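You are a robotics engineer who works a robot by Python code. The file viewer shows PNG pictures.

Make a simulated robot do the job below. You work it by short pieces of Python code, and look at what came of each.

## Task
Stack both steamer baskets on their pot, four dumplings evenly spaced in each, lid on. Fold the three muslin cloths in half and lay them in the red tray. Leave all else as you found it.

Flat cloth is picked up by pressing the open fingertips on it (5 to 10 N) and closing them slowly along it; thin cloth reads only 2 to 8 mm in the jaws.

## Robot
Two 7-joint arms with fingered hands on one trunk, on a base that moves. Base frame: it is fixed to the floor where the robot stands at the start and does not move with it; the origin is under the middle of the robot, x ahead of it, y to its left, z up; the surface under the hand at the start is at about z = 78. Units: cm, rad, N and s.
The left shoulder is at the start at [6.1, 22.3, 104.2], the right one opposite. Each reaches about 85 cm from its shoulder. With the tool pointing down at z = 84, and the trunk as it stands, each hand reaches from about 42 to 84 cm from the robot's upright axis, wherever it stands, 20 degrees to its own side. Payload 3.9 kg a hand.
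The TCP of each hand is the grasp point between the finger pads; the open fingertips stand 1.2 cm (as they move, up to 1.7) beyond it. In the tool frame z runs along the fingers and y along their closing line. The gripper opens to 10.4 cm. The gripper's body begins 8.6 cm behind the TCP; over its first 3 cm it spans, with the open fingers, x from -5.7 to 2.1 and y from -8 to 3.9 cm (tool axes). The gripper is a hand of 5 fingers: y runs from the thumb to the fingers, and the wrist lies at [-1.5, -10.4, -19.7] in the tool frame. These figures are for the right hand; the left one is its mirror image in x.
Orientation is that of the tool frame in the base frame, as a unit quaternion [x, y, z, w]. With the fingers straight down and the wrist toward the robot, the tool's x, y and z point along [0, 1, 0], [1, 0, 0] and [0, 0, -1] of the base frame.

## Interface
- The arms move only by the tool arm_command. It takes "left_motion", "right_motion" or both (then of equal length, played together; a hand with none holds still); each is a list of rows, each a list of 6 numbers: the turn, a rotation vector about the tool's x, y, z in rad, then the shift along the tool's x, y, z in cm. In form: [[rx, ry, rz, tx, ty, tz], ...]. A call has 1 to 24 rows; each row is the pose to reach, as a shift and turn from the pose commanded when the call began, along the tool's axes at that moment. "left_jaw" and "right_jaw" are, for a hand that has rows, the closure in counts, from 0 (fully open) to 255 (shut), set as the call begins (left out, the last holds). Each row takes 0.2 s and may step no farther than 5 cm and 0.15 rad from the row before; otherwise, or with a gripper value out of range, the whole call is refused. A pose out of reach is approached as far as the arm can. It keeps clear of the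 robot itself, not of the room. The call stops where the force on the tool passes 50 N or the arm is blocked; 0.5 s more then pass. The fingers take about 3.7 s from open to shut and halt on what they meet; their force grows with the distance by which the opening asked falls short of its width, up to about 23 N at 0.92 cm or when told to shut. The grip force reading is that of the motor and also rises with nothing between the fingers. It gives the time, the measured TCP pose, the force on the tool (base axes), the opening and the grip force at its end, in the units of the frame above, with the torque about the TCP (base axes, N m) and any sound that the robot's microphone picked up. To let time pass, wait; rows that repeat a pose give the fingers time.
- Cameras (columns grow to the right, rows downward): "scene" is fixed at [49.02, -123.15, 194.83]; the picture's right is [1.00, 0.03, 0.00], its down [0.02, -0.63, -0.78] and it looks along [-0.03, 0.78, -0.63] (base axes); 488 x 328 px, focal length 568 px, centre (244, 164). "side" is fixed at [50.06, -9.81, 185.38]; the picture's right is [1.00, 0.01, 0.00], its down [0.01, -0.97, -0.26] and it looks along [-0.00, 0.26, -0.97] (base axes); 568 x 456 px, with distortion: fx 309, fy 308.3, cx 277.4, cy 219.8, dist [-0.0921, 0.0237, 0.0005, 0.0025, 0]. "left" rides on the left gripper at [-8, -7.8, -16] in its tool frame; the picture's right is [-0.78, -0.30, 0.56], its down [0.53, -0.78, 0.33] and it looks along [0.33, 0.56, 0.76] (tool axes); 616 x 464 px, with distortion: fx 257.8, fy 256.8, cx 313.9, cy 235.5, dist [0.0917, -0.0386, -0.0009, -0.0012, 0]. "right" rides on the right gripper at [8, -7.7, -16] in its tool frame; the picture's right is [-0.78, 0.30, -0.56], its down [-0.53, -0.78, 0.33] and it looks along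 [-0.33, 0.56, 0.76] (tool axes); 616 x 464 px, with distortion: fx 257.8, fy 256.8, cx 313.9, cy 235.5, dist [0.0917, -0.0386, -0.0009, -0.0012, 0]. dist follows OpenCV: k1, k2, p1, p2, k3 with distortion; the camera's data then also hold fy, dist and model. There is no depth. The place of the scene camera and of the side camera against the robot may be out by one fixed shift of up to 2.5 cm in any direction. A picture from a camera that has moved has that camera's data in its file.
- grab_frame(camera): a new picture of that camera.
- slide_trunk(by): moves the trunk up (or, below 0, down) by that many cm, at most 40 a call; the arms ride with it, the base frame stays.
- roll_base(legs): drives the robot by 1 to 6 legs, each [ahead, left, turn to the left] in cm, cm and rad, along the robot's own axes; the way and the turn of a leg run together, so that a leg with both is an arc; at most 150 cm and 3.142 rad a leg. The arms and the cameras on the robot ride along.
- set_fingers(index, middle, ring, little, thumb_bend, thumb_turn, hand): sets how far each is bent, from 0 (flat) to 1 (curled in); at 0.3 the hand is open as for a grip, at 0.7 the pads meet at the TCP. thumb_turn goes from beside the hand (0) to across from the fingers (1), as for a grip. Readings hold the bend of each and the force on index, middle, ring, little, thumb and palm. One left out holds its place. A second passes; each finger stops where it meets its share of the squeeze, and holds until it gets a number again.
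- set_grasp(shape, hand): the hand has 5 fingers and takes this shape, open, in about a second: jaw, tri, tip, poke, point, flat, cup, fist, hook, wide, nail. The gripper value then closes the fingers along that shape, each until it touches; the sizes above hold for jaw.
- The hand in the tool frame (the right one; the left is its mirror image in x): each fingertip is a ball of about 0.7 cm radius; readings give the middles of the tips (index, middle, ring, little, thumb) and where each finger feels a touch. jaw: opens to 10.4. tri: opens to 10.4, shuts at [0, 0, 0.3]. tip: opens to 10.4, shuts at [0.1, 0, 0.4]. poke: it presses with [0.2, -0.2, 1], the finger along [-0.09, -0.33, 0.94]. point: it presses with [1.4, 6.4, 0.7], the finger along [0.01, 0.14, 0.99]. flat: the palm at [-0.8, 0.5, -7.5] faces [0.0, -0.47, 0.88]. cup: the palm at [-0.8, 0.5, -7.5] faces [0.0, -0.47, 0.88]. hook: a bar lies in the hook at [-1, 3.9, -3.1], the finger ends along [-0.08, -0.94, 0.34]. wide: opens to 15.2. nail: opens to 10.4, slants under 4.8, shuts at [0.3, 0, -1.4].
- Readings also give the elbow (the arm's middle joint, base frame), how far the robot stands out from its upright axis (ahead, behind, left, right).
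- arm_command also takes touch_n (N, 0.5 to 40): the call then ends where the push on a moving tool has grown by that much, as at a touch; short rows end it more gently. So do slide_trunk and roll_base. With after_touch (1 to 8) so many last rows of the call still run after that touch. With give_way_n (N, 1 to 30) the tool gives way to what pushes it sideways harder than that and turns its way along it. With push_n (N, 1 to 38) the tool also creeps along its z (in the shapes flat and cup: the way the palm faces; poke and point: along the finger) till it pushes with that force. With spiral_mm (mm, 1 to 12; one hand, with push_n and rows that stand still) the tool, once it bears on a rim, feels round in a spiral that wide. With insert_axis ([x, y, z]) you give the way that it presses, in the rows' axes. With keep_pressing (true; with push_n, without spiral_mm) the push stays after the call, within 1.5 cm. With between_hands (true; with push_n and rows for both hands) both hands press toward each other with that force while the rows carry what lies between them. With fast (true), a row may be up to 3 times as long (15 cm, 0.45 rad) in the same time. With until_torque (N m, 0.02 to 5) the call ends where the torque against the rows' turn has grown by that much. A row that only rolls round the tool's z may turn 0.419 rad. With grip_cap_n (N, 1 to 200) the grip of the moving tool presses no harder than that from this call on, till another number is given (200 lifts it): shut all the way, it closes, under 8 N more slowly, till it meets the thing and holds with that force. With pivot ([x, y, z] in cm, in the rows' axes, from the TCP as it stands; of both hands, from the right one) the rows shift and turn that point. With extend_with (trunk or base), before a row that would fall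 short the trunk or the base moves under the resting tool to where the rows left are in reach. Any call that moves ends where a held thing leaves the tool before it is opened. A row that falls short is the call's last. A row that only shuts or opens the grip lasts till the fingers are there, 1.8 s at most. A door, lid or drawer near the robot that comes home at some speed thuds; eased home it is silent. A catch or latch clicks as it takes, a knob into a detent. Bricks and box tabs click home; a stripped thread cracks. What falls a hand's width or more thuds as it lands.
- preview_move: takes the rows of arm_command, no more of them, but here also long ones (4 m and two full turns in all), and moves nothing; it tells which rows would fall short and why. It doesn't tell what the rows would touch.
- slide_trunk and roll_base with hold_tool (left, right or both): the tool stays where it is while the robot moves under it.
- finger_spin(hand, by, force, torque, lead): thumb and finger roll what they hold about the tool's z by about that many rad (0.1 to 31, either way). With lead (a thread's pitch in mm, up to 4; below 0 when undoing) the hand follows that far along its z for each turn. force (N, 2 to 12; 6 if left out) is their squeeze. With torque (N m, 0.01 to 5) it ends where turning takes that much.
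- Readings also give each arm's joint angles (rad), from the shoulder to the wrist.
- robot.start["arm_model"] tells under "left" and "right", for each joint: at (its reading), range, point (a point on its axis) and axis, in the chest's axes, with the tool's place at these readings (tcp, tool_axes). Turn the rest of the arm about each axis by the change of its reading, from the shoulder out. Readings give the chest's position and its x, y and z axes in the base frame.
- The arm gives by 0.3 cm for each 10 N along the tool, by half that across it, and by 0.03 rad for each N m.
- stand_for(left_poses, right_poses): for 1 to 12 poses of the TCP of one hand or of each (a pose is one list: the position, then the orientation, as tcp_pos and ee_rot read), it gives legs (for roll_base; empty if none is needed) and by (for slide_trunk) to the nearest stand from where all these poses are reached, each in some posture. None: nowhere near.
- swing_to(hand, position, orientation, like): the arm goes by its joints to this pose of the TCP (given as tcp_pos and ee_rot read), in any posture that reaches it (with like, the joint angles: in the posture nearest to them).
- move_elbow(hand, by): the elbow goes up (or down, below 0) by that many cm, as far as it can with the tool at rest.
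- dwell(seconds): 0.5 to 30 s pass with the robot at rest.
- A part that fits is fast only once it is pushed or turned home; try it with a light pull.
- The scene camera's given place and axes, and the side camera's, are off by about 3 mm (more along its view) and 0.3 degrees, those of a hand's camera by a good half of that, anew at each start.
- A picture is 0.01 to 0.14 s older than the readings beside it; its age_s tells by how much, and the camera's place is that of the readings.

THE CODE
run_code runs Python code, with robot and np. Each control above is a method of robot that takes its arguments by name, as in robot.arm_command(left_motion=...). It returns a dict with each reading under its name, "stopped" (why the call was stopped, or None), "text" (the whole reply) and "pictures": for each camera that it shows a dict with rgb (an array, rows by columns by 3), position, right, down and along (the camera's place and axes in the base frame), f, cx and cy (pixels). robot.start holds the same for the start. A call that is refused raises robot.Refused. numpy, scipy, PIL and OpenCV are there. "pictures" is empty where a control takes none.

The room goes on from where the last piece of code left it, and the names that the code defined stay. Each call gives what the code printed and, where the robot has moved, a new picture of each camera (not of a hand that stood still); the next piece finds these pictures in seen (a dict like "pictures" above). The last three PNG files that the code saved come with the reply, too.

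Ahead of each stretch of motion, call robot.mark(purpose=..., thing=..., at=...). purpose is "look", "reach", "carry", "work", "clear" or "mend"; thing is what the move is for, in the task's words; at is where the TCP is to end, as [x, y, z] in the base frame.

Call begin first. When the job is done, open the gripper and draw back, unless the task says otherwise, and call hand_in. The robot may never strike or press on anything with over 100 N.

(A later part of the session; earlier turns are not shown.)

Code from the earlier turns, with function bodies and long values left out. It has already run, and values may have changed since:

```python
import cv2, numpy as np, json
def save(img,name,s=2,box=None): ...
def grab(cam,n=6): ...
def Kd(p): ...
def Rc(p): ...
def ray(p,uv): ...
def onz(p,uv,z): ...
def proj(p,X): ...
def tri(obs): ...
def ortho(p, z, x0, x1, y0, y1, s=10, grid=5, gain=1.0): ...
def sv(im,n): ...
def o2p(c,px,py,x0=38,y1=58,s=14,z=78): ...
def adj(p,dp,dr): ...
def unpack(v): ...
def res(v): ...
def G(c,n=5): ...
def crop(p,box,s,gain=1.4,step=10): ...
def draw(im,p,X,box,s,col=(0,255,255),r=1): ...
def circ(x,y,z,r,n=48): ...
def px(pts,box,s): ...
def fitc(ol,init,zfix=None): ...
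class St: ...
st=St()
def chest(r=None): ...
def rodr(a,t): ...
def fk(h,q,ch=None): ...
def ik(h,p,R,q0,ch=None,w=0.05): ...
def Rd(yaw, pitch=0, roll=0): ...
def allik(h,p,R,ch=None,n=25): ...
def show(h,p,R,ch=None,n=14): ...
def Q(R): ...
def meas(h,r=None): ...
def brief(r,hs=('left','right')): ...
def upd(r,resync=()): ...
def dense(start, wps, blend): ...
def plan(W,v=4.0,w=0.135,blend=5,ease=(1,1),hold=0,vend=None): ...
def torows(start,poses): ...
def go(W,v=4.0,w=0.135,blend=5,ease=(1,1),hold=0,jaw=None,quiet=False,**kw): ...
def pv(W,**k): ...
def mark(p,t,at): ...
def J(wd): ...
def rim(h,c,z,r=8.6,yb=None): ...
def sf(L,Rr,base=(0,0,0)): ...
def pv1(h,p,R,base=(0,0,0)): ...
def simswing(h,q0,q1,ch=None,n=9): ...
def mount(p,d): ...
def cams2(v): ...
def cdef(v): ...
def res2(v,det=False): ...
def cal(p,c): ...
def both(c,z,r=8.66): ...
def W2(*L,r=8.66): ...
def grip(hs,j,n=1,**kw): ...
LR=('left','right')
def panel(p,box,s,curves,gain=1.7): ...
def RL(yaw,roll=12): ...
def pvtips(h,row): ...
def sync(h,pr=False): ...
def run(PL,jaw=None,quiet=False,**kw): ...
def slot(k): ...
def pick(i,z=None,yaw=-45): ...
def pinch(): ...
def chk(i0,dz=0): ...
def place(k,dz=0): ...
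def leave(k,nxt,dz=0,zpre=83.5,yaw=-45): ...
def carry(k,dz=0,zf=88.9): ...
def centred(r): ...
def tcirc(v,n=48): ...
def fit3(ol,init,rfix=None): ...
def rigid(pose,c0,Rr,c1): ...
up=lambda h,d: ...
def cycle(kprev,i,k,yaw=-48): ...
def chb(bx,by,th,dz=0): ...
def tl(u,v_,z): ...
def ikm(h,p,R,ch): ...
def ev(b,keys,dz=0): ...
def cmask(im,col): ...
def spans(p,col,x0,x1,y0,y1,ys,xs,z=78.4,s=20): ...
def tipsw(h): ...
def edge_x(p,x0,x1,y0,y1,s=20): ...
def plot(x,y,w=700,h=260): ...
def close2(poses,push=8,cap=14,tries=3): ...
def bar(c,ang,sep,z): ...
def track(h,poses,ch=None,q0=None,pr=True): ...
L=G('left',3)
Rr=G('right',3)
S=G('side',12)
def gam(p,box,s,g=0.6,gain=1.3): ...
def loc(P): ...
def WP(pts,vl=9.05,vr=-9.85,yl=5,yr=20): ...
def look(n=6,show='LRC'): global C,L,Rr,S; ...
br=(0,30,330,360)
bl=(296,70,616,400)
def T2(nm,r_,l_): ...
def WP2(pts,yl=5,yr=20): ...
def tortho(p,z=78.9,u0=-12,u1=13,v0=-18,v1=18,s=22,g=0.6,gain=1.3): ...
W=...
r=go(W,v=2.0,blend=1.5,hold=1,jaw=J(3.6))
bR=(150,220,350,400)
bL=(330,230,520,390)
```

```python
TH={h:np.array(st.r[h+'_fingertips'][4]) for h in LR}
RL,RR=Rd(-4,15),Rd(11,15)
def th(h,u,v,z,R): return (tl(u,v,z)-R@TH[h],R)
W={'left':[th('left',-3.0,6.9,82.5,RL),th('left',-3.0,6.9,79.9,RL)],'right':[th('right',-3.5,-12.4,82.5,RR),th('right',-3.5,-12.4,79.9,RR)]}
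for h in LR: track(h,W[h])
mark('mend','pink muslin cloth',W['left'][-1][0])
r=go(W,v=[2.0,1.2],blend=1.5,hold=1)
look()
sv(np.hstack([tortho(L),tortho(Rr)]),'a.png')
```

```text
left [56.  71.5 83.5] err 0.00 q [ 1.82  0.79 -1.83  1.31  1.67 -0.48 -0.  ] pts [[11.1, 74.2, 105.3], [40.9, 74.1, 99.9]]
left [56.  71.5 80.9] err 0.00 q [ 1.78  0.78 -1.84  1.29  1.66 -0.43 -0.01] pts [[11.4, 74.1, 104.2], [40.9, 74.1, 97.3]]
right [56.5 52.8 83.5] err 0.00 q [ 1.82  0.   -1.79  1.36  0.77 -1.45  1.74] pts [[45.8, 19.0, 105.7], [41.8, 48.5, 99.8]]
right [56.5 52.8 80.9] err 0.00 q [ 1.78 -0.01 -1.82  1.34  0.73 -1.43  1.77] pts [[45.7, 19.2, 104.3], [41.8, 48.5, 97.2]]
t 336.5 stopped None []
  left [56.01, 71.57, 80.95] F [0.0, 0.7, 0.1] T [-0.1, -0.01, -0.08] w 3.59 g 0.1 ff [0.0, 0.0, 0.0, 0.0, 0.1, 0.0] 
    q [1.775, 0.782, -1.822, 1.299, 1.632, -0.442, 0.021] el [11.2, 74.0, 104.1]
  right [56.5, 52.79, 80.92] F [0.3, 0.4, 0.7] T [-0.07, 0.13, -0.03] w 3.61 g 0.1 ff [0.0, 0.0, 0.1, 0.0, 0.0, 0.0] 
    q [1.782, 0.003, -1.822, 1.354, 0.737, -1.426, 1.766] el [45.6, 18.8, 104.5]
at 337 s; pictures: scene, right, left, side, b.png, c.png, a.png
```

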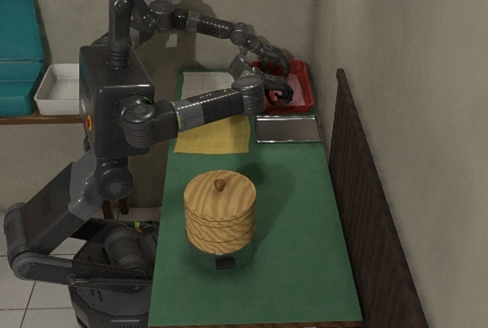

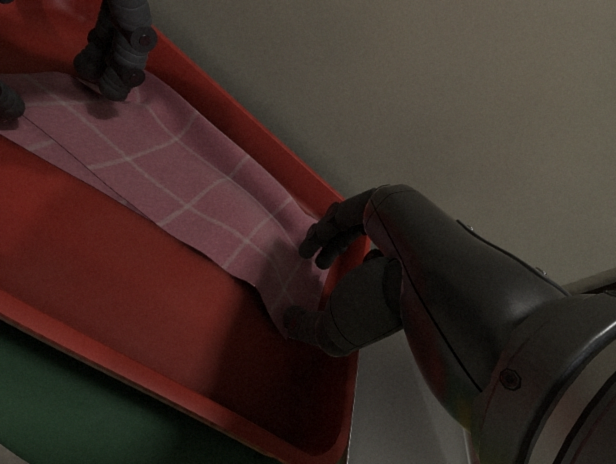

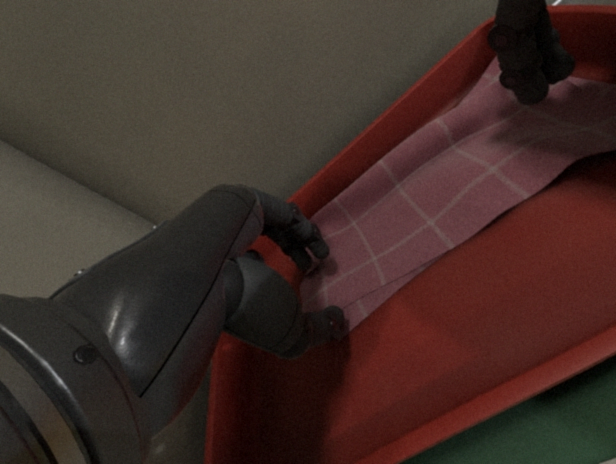

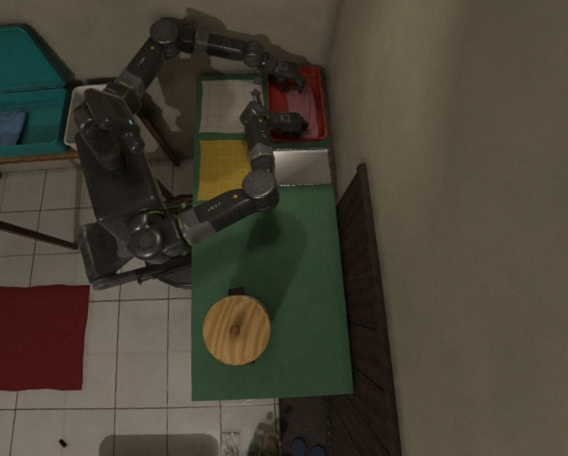

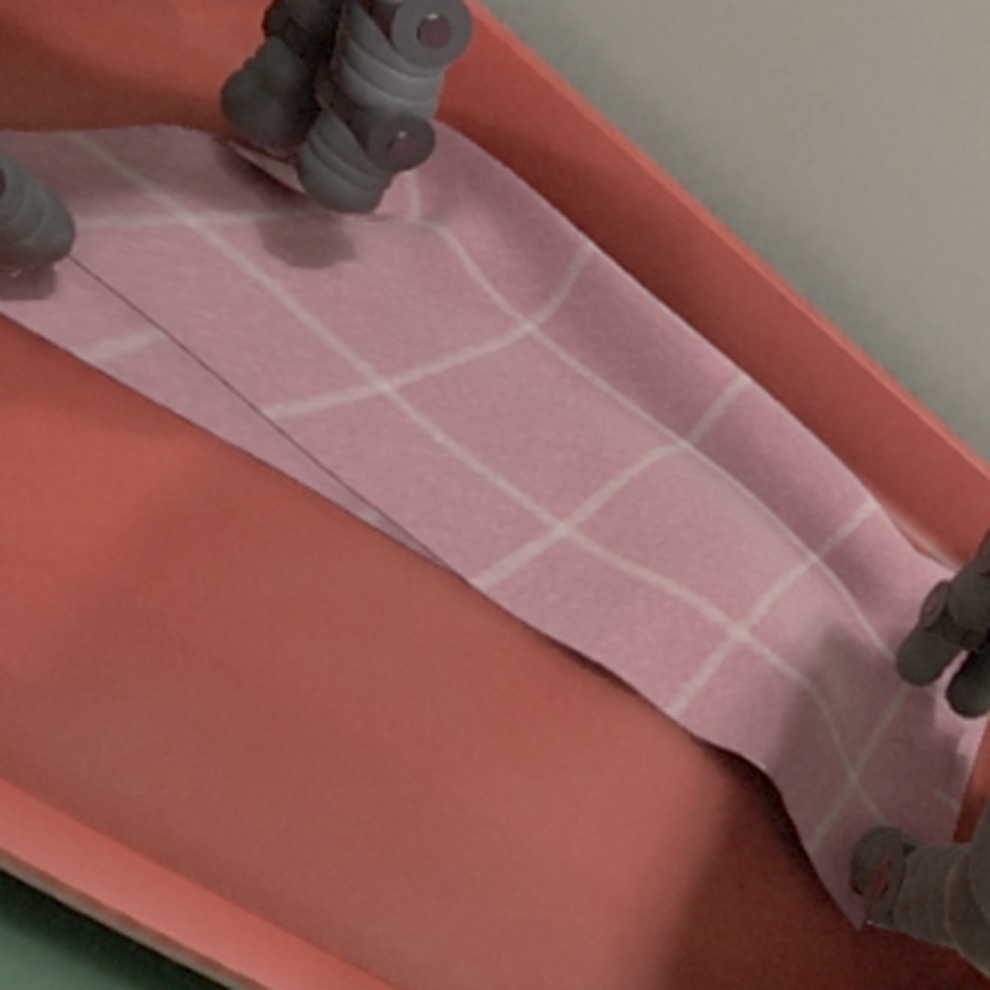

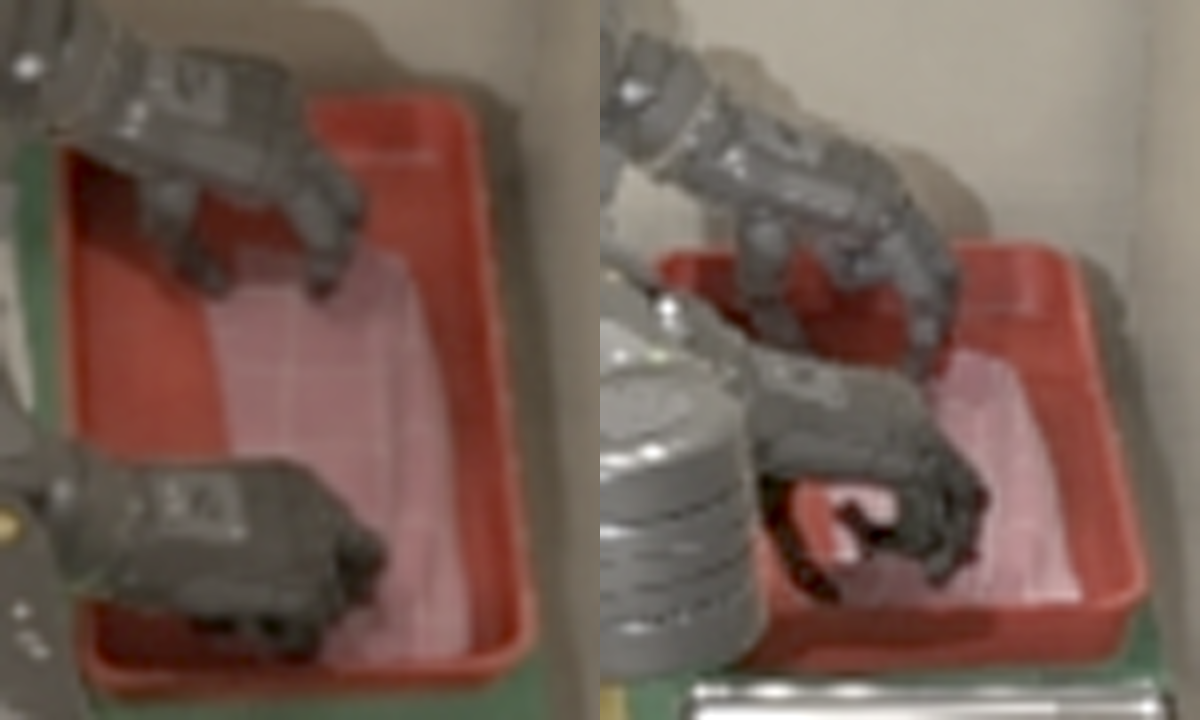

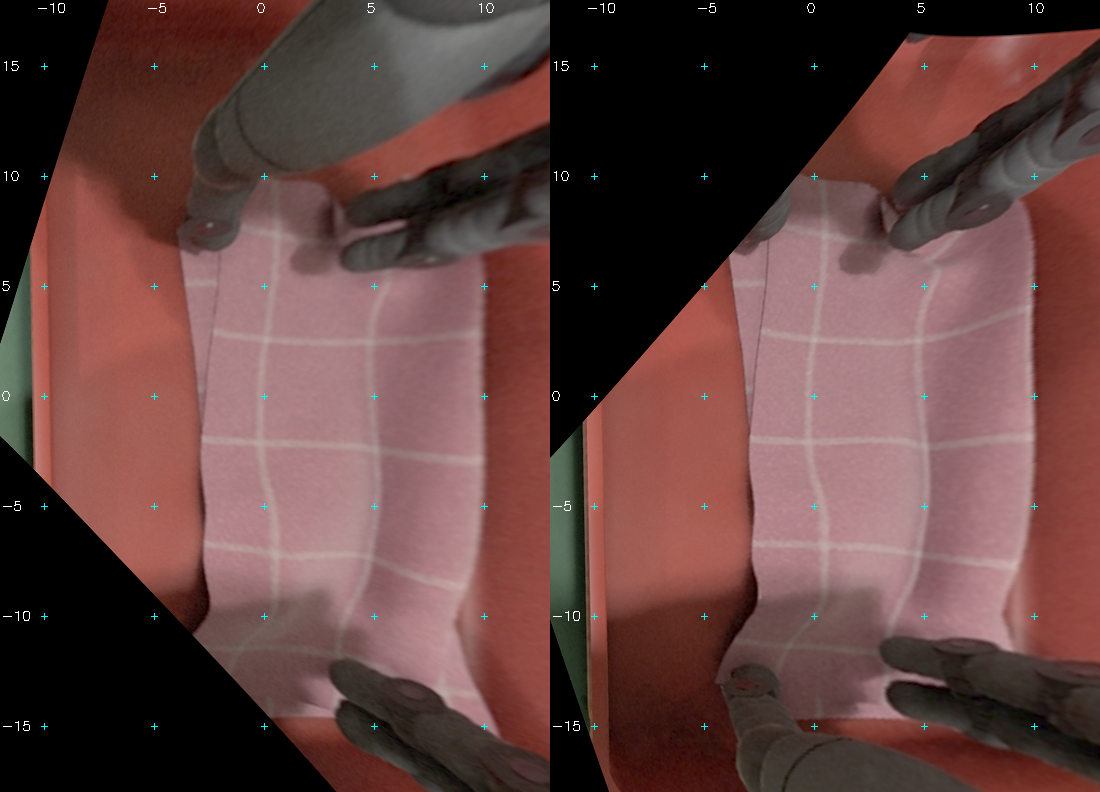

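```python
r=go({'left':[th('left',-3.1,6.9,79.45,RL)],'right':[th('right',-3.5,-12.4,79.45,RR)]},v=0.5,hold=3,push_n=3)
for h in LR: print(h,loc(tipsw(h)[4]))
dl=tl(0.5,2.9,0)-tl(0,0,0); dr=tl(0.8,-1.2,0)-tl(0,0,0)
r=go({'left':[(st.cmd['left'][0]+dl,RL)],'right':[(st.cmd['right'][0]+dr,RR)]},v=0.5,hold=1,push_n=3)
for h in LR: print(h,loc(tipsw(h)[4]))
look()
sv(np.hstack([tortho(L),tortho(Rr)]),'a.png')
```

```text
t 337.9 stopped None []
  left [55.95, 71.53, 80.19] F [-0.9, 0.5, 3.5] T [-0.07, 0.12, -0.05] w 3.63 g 0.1 ff [0.0, 0.0, 0.0, 0.1, 2.8, 0.0] 
    q [1.758, 0.777, -1.82, 1.292, 1.628, -0.429, 0.017] el [11.3, 73.9, 103.7]
  right [56.53, 52.77, 80.26] F [-0.3, 0.0, 3.0] T [-0.05, 0.14, -0.01] w 3.63 g 0.0 ff [0.0, 0.1, 0.1, 0.0, 0.0, 0.1] 
    q [1.768, 0.002, -1.826, 1.347, 0.724, -1.417, 1.77] el [45.6, 18.9, 104.1]
Traceback (most recent call last):
  File "code99", line 2, in <module>
    for h in LR: print(h,loc(tipsw(h)[4]))
                             ~~~~~~~~^^^
IndexError: index 4 is out of bounds for axis 0 with size 3
at 338 s; pictures: scene, right, left, side
```

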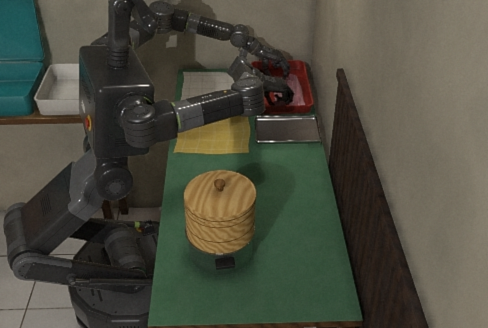

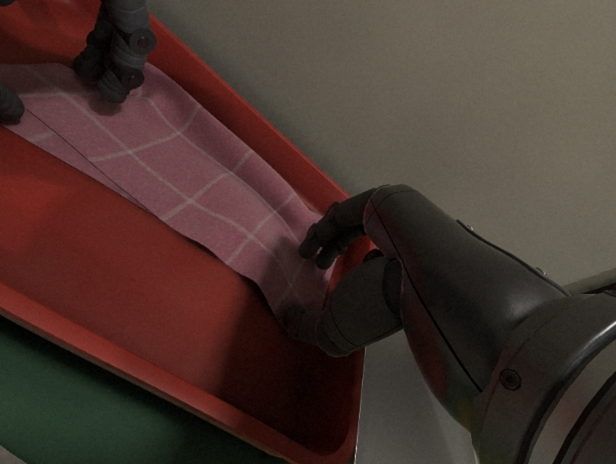

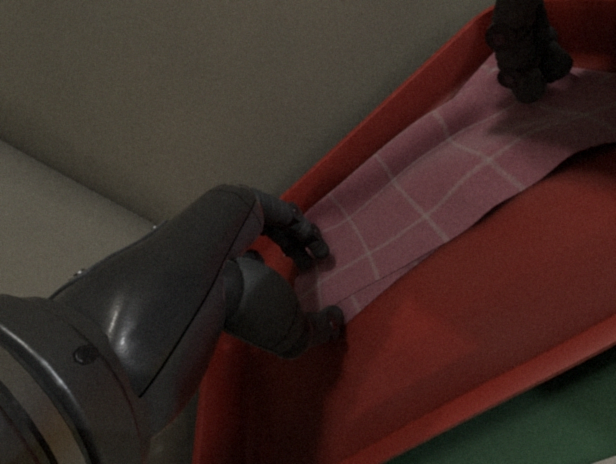

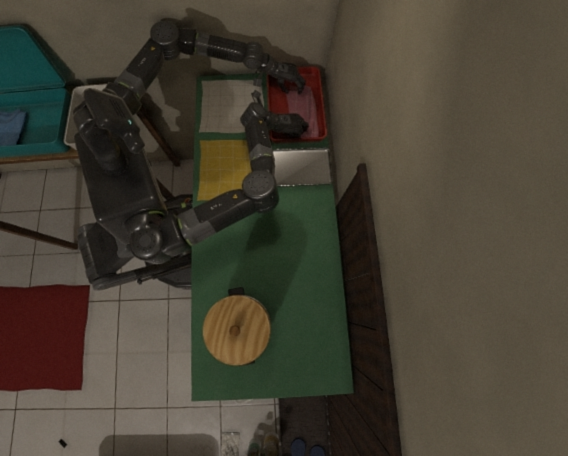

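```python
for h in LR: print(h,loc(tipsw(h)))
dl=tl(0.4,2.9,0)-tl(0,0,0); dr=tl(0.8,-1.2,0)-tl(0,0,0)
r=go({'left':[(st.cmd['left'][0]+dl,RL)],'right':[(st.cmd['right'][0]+dr,RR)]},v=0.5,hold=1,push_n=3)
for h in LR: print(h,loc(tipsw(h)))
look()
sv(np.hstack([tortho(L),tortho(Rr)]),'a.png')
```

```text
left [[ 1.7  5.5 80.4]
 [ 2.1  7.3 80.4]
 [-3.   7.  79.2]]
right [[  1.4 -10.8  80.5]
 [  1.7 -12.7  80.5]
 [ -3.4 -12.5  79.3]]
t 340.2 stopped None []
  left [56.23, 74.43, 80.25] F [0.0, -0.6, 2.9] T [-0.09, 0.06, -0.02] w 3.56 g 0.0 ff [0.0, 0.0, 0.0, 0.0, 2.8, 0.0] 
    q [1.702, 0.773, -1.726, 1.176, 1.77, -0.483, -0.201] el [11.4, 73.8, 102.5]
  right [57.35, 51.63, 80.32] F [-0.2, 1.1, 2.9] T [-0.11, 0.13, -0.08] w 3.52 g 0.1 ff [0.1, 0.1, 0.0, 0.0, 0.0, 0.0] 
    q [1.77, 0.042, -1.824, 1.377, 0.717, -1.412, 1.765] el [46.2, 17.7, 104.1]
left [[ 2.1  8.4 80.5]
 [ 2.5 10.2 80.5]
 [-2.6  9.9 79.3]]
right [[  2.2 -12.   80.5]
 [  2.4 -13.8  80.6]
 [ -2.6 -13.7  79.3]]
at 340 s; pictures: scene, right, left, side, b.png, c.png, a.png
```

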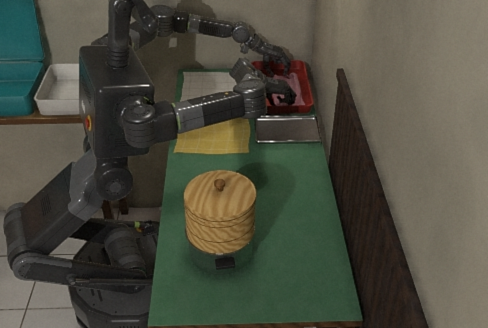

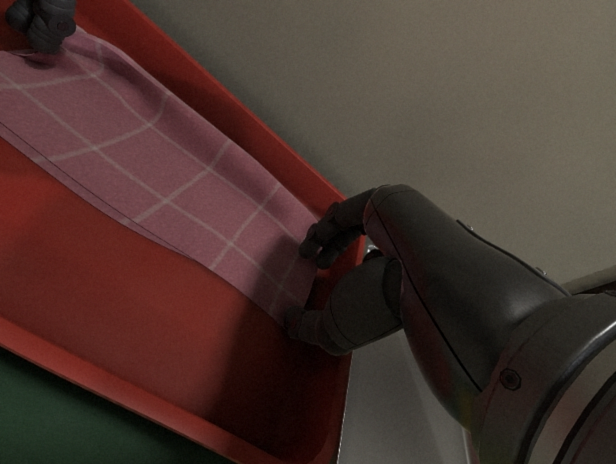

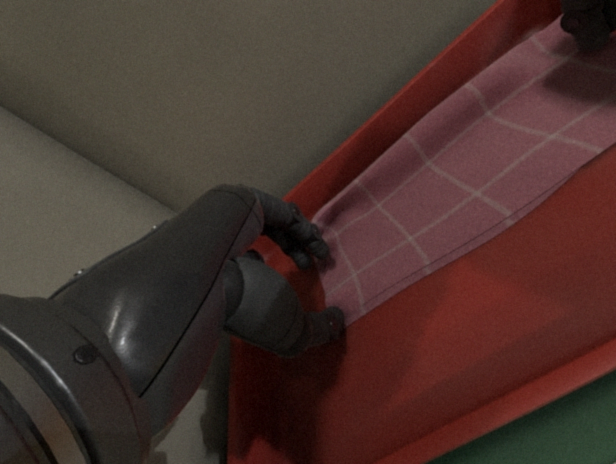

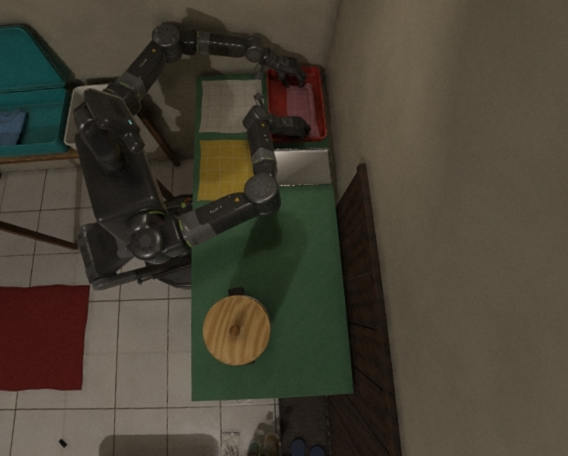

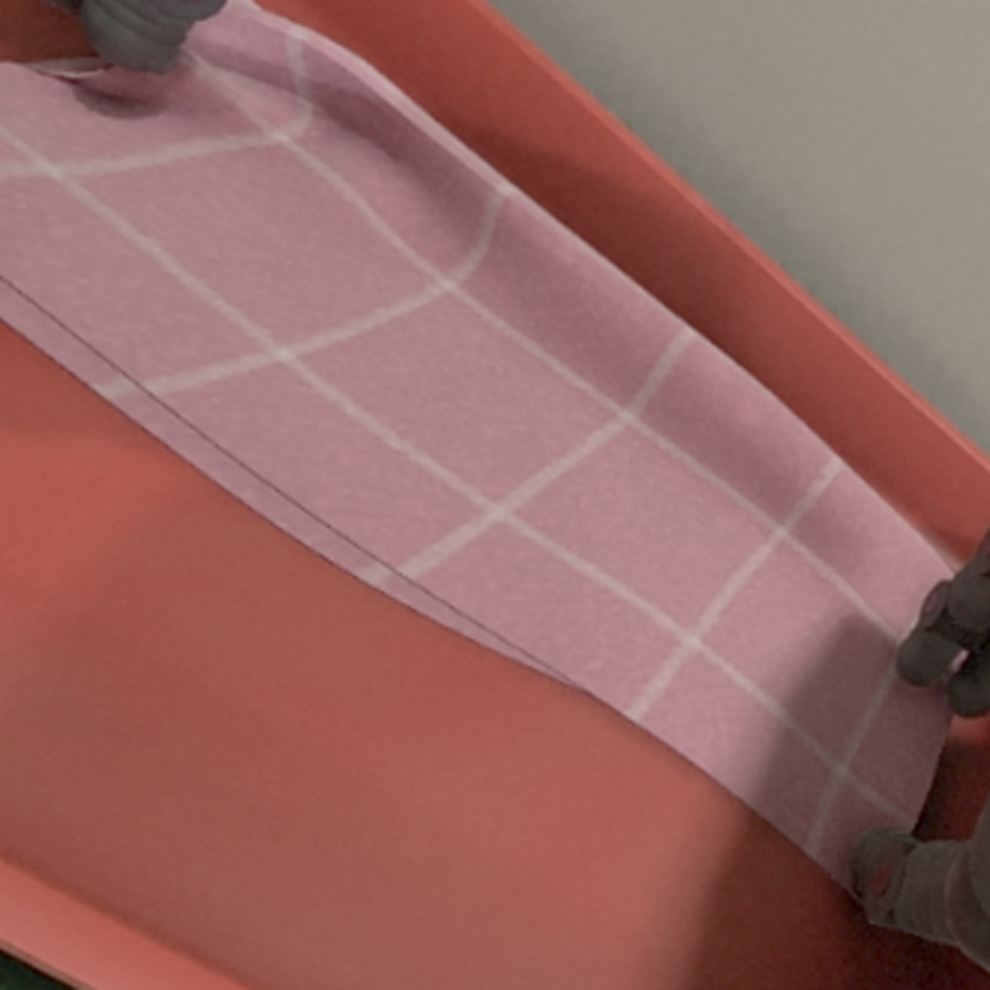

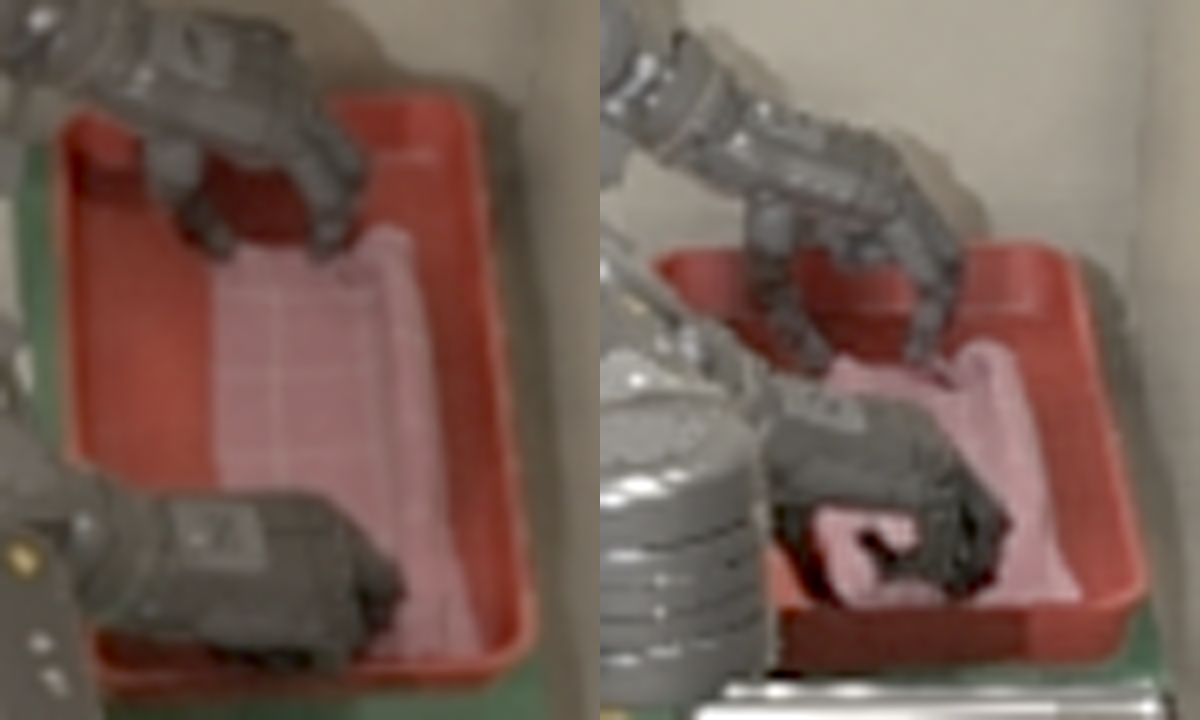

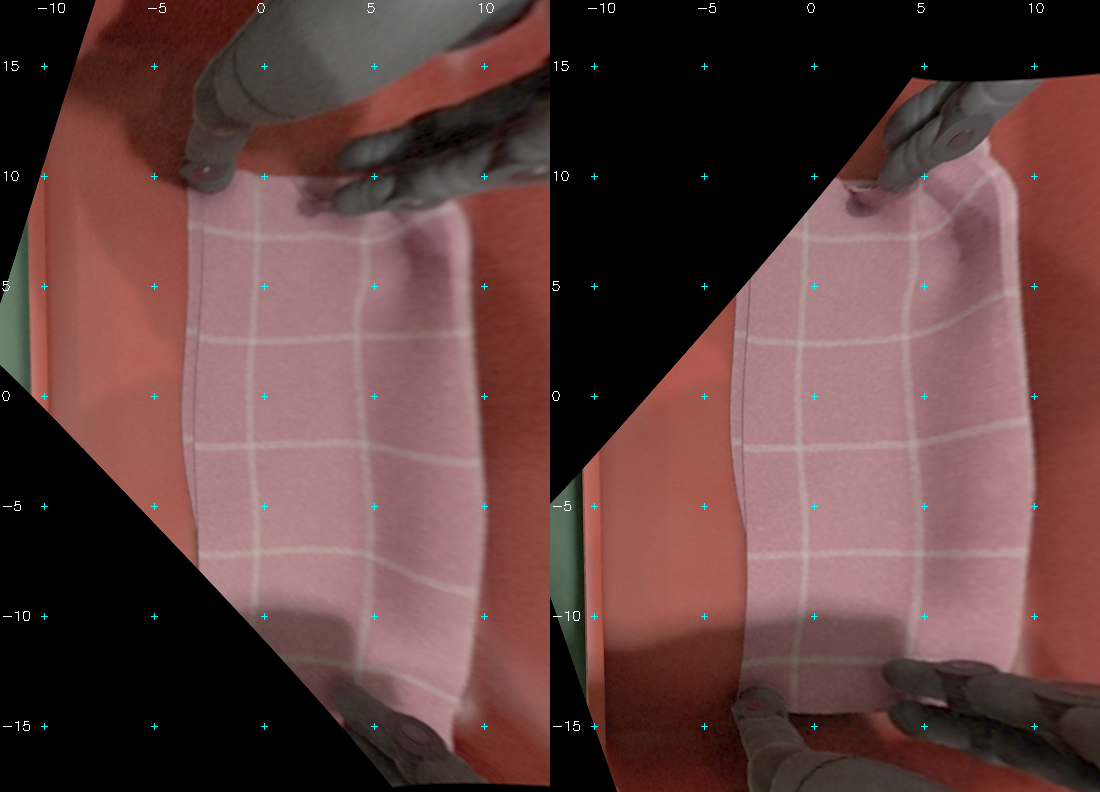

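```python
YL,YR=Rd(-2,0),Rd(7,0)
PYl=np.array([41.3,48.4,79.3]); PYr=np.array([42.3,27.6,79.3])
up=lambda p,z:np.array([p[0],p[1],z])
path={'left':[(up(st.cmd['left'][0],87),Rd(-3,10)),(np.array([48,60,88.]),Rd(-2,5)),(up(PYl,86),YL),(PYl,YL),(np.array([40,50,98.]),YL),(np.array([46,62,107.]),YL),(tl(3,10.4,106),YL),(tl(-9,10.4,91),YL),(tl(2,10.4,80.5),YL)],
      'right':[(up(st.cmd['right'][0],87),Rd(10,10)),(np.array([49,39,88.]),Rd(8,5)),(up(PYr,86),YR),(PYr,YR),(np.array([41,29.2,98.]),YR),(np.array([47,41,107.]),YR),(tl(3,-10.4,106),YR),(tl(-9,-10.4,91),YR),(tl(2,-10.4,80.5),YR)]}
for h in LR: track(h,path[h])
pv(path)
X,e=tri([(Rr,px((690,330),br,3)),(L,px(((408-296)*3+1,(135-70)*3+1),bl,3))]); print('loop',loc(X),e)
sv(ortho(S,78.4,12,52,18,58,20,5,1.6),'a.png')
```

```text
left [56.2 74.4 87. ] err 0.00 q [ 1.85  0.74 -1.73  1.14  1.79 -0.7  -0.15] pts [[12.5, 73.4, 106.2], [42.6, 76.7, 104.6]]
left [48. 60. 88.] err 0.00 q [ 1.95  0.86 -1.74  1.82  1.28 -0.88  0.63] pts [[8.5, 74.8, 108.1], [35.9, 61.9, 106.7]]
left [41.3 48.4 86. ] err 0.00 q [ 1.95  0.76 -1.74  2.15  1.11 -1.1   1.07] pts [[11.7, 73.5, 108.6], [30.9, 50.3, 105.7]]
left [41.3 48.4 79.3] err 0.00 q [ 1.8   0.75 -1.81  2.14  0.9  -1.04  1.15] pts [[12.4, 73.5, 104.9], [30.9, 50.3, 99.0]]
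left [40. 50. 98.] err 0.00 q [ 2.13  0.81 -1.53  2.09  1.46 -1.28  0.88] pts [[9.1, 73.6, 112.9], [29.6, 51.9, 117.7]]
left [ 46.  62. 107.] err 0.00 q [ 2.16  0.78 -1.45  1.54  1.64 -1.37  0.35] pts [[9.6, 73.0, 114.1], [35.6, 63.9, 126.7]]
left [ 59.4  75.4 106. ] err 0.65 q [ 2.09  0.2  -1.37  0.14  1.67 -1.33 -0.52] pts [[23.9, 61.0, 115.0], [47.9, 76.5, 125.2]]
left [47.4 74.8 91. ] err 0.00 q [ 1.81  0.92 -1.45  1.37  1.58 -1.1  -0.01] pts [[7.2, 75.5, 105.6], [37.0, 76.7, 110.7]]
left [58.4 75.4 80.5] err 0.00 q [ 1.64  0.51 -1.43  0.75  1.62 -0.93 -0.3 ] pts [[18.8, 69.3, 101.0], [48.0, 77.2, 100.2]]
right [57.4 51.7 87. ] err 0.00 q [ 1.87  0.04 -1.71  1.33  0.89 -1.47  1.62] pts [[46.2, 17.7, 107.5], [44.1, 47.8, 104.6]]
right [49. 39. 88.] err 0.00 q [ 1.93  0.35 -1.67  1.97  1.01 -1.71  1.88] pts [[48.9, 8.0, 109.3], [37.2, 35.8, 106.7]]
right [42.3 27.6 86. ] err 0.00 q [ 1.92  0.6  -1.66  2.41  1.11 -1.81  2.07] pts [[49.2, -0.1, 108.4], [32.1, 24.8, 105.7]]
right [42.3 27.6 79.3] err 0.00 q [ 1.78  0.58 -1.81  2.4   0.88 -1.76  2.13] pts [[49.5, 0.6, 104.3], [32.1, 24.8, 99.0]]
right [41.  29.2 98. ] err 0.00 q [ 2.13  0.53 -1.4   2.28  1.47 -1.92  1.98] pts [[47.6, 1.4, 115.2], [30.8, 26.4, 117.7]]
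right [ 47.  41. 107.] err 0.00 q [ 2.24  0.24 -1.42  1.63  1.4  -1.88  1.62] pts [[45.1, 10.1, 119.3], [36.8, 38.2, 126.7]]
right [ 60.4  54.7 106. ] err 0.02 q [ 2.15 -0.32 -1.55  0.38  1.27 -1.53  0.97] pts [[37.2, 26.3, 116.0], [50.2, 51.9, 125.7]]
right [48.4 54.1 91. ] err 0.00 q [ 1.98 -0.1  -1.64  1.29  1.17 -1.62  1.68] pts [[43.4, 21.5, 111.1], [38.2, 51.3, 110.7]]
right [59.4 54.6 80.5] err 0.00 q [ 1.77 -0.12 -1.76  0.91  1.06 -1.31  1.46] pts [[43.7, 22.3, 104.3], [49.2, 51.8, 100.2]]
32 rows; every row is in reach
left fingertips at the last pose, as now bent (base frame): [[60.9, 74.4, 80.1], [60.9, 76.2, 80.1], [57.8, 77.9, 86.0], [57.6, 79.1, 86.7], [55.8, 75.6, 80.2]]
right fingertips at the last pose, as now bent (base frame): [[61.8, 55.8, 80.1], [62.0, 54.0, 80.1], [59.0, 52.0, 86.0], [59.1, 50.8, 86.7], [56.8, 54.2, 80.2]]
loop [[ 5.6 -2.1 81.5]] [array([-0.7,  0.8]), array([-0.7, -0.9])]
at 340 s; pictures: scene, side, a.png
```

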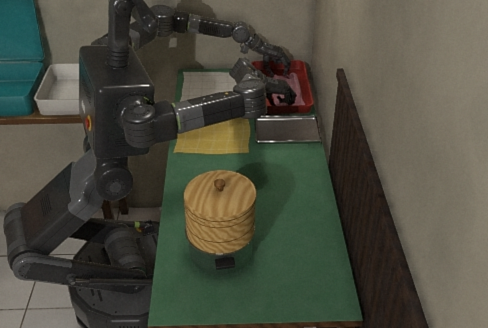

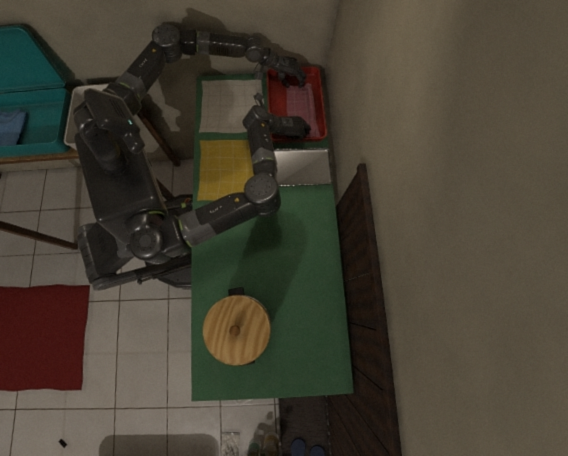

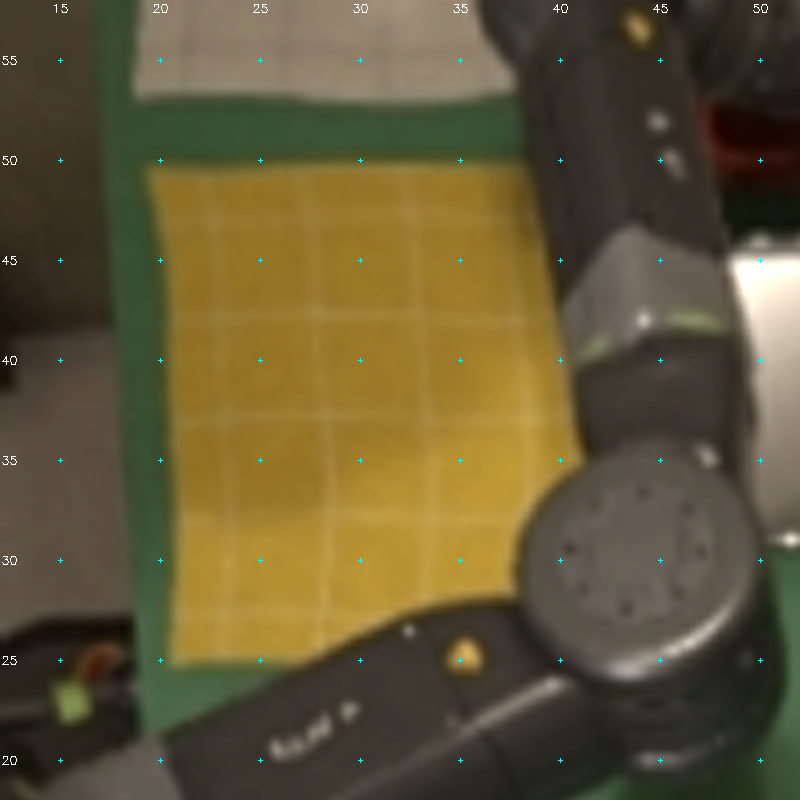

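```python
pl=st.cmd['left'][0]; pr_=st.cmd['right'][0]; RS=Rd(2,-3)
W={'left':[(up(pl,83.8),Rd(-3,11)),(tl(3.6,8.3,84.2),RS),(tl(3.8,8.0,80.3),RS),(tl(4.2,-10.5,80.3),RS),(tl(3,-11,86.5),Rd(0,0))],
   'right':[(up(pr_,85.5),Rd(10,12)),(np.array([54,45,87.5]),Rd(9,7)),(np.array([51,40,87.5]),Rd(8,4)),(np.array([44,29,86.5]),YR),(up(PYr,85),YR)]}
pv(W,v=[2.5,3,2,2.5,2.5],blend=1.5)
mark('work','pink muslin cloth',W['left'][3][0])
r=go(W,v=[2.5,3,2,2.5,2.5],blend=1.5,hold=1)
look()
sv(np.hstack([tortho(L),tortho(S)]),'a.png')
```

```text
19 rows; every row is in reach
left fingertips at the last pose, as now bent (base frame): [[62.9, 53.2, 86.1], [62.9, 55.0, 86.1], [59.7, 56.6, 92.0], [59.5, 57.8, 92.7], [57.8, 54.2, 86.2]]
right fingertips at the last pose, as now bent (base frame): [[44.7, 28.8, 84.6], [44.9, 27.0, 84.6], [41.9, 25.0, 90.5], [42.0, 23.8, 91.2], [39.7, 27.2, 84.7]]
t 345.3 stopped None []
  left [60.45, 54.07, 86.51] F [0.0, 0.7, -0.1] T [-0.1, 0.0, -0.05] w 3.56 g 0.0 ff [0.0, 0.0, 0.0, 0.0, 0.0, 0.0] 
    q [2.005, 0.36, -1.927, 1.274, 1.538, -0.819, 0.576] el [21.6, 65.6, 111.1]
  right [42.36, 27.64, 84.99] F [0.1, 0.4, 0.1] T [-0.06, 0.05, -0.02] w 3.85 g 0.0 ff [0.0, 0.1, 0.0, 0.0, 0.1, 0.1] 
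    q [1.946, 0.592, -1.721, 2.419, 1.089, -1.766, 2.107] el [48.9, -0.0, 109.1]
at 345 s; pictures: scene, right, left, side, b.png, c.png, a.png
```

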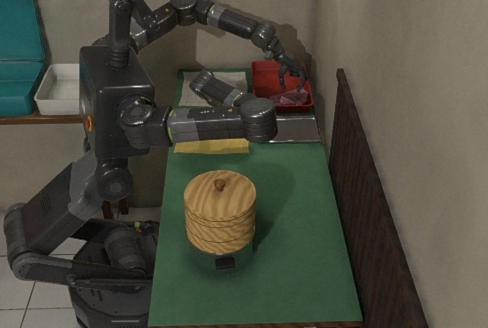

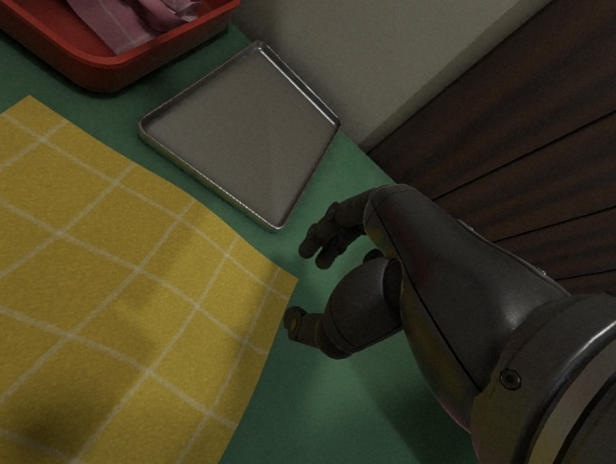

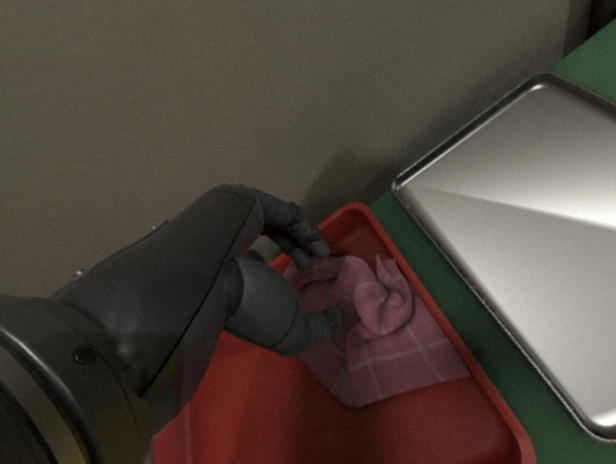

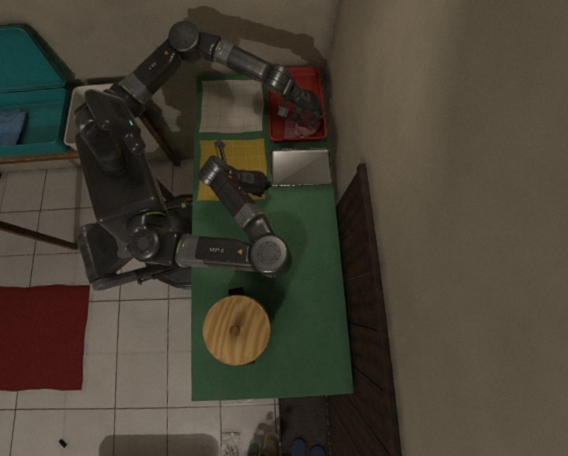

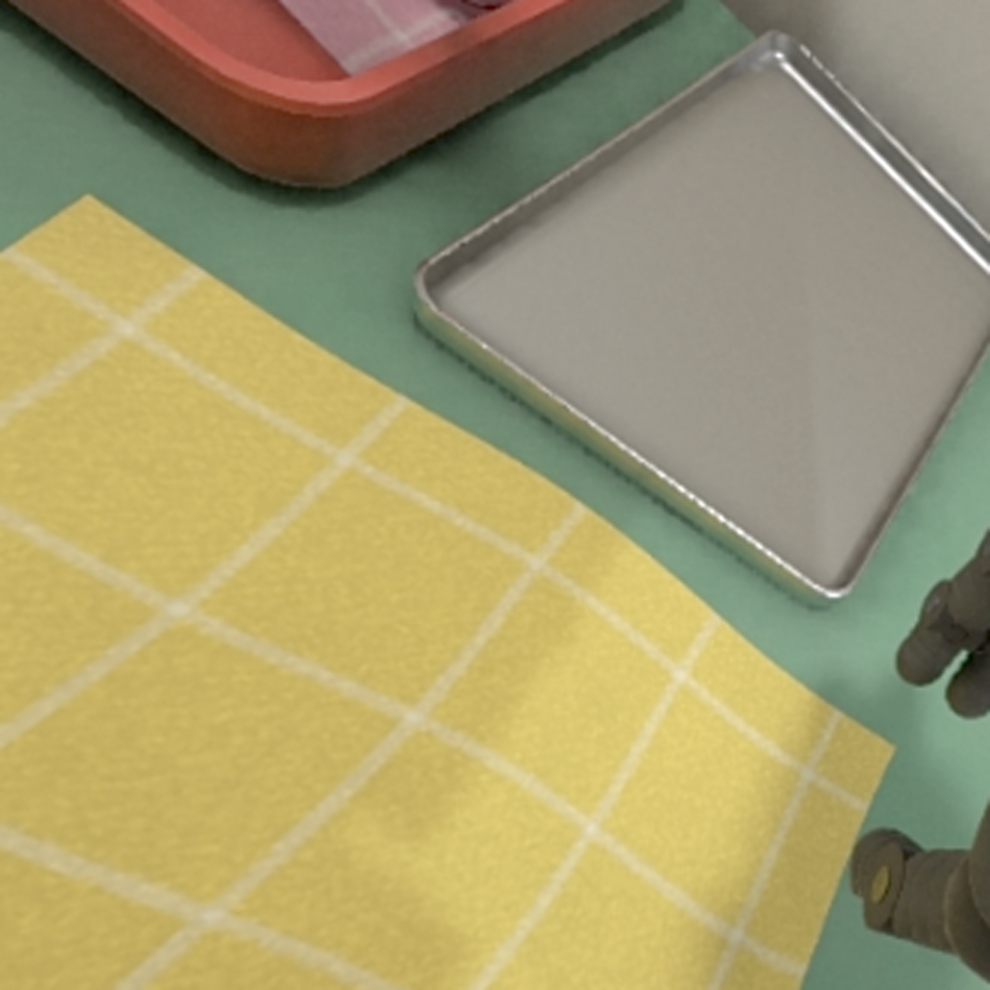

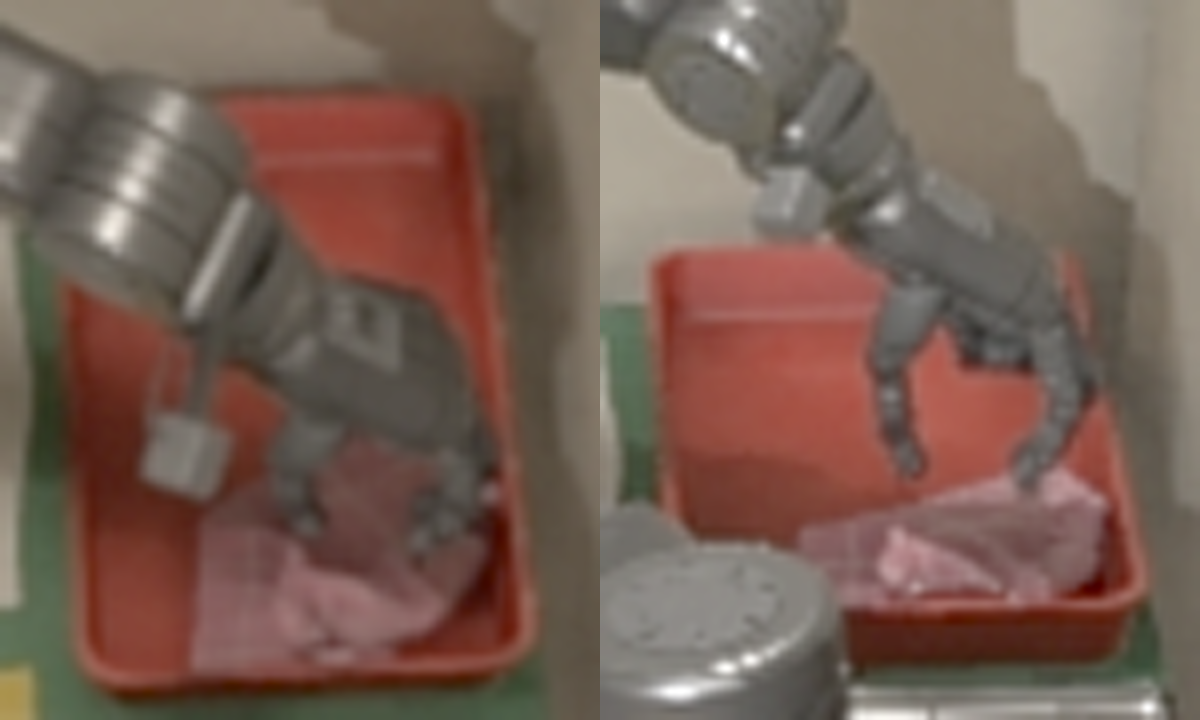

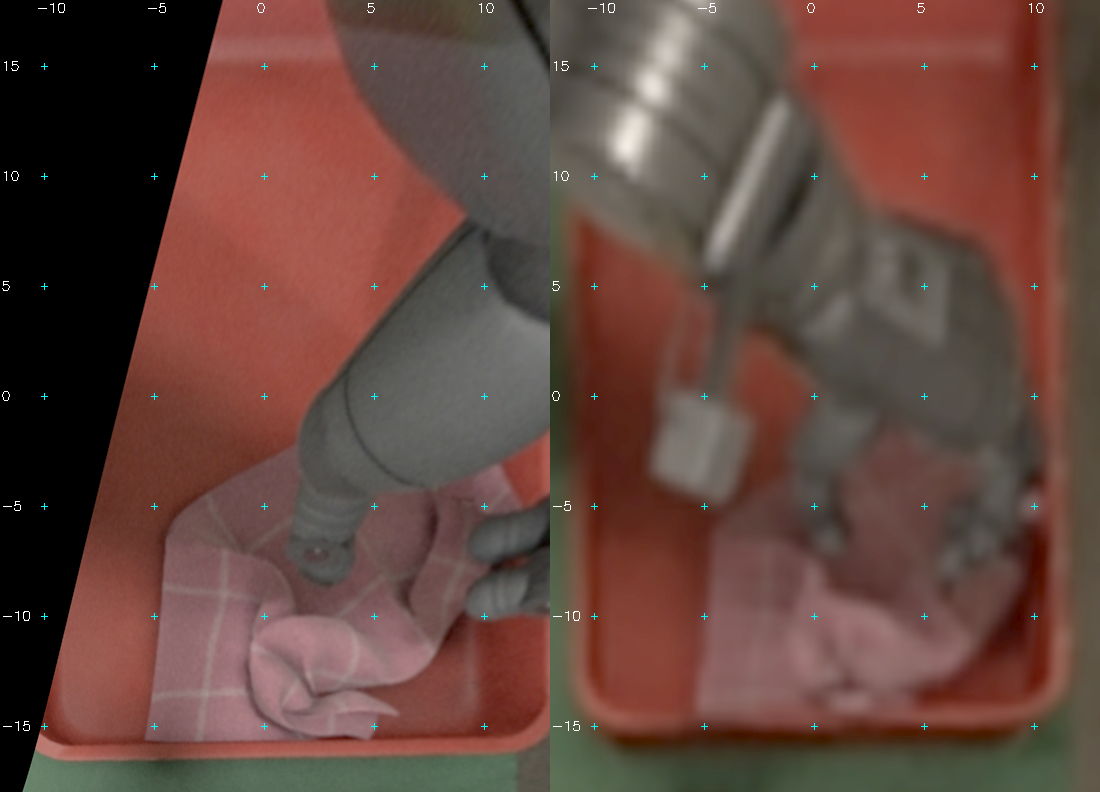

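```python
L=G('left',16); Rr=G('right',16); S=G('side',20); C=G('scene',20)
sv(gam(L,(270,225,490,425),5,0.7,2.0),'a.png'); sv(gam(Rr,(70,0,230,70),7,0.7,2.0),'b.png'); sv(np.hstack([gam(S,(278,108,330,145),11,0.7,1.8),gam(C,(264,80,316,117),11,0.7,1.8)]),'c.png')
print(loc(L['position']),loc(Rr['position']))
```

```text
[[ -5.1 -18.7 102.5]] [[-24.8 -29.2 101.1]]
at 345 s; pictures: a.png, b.png, c.png
```

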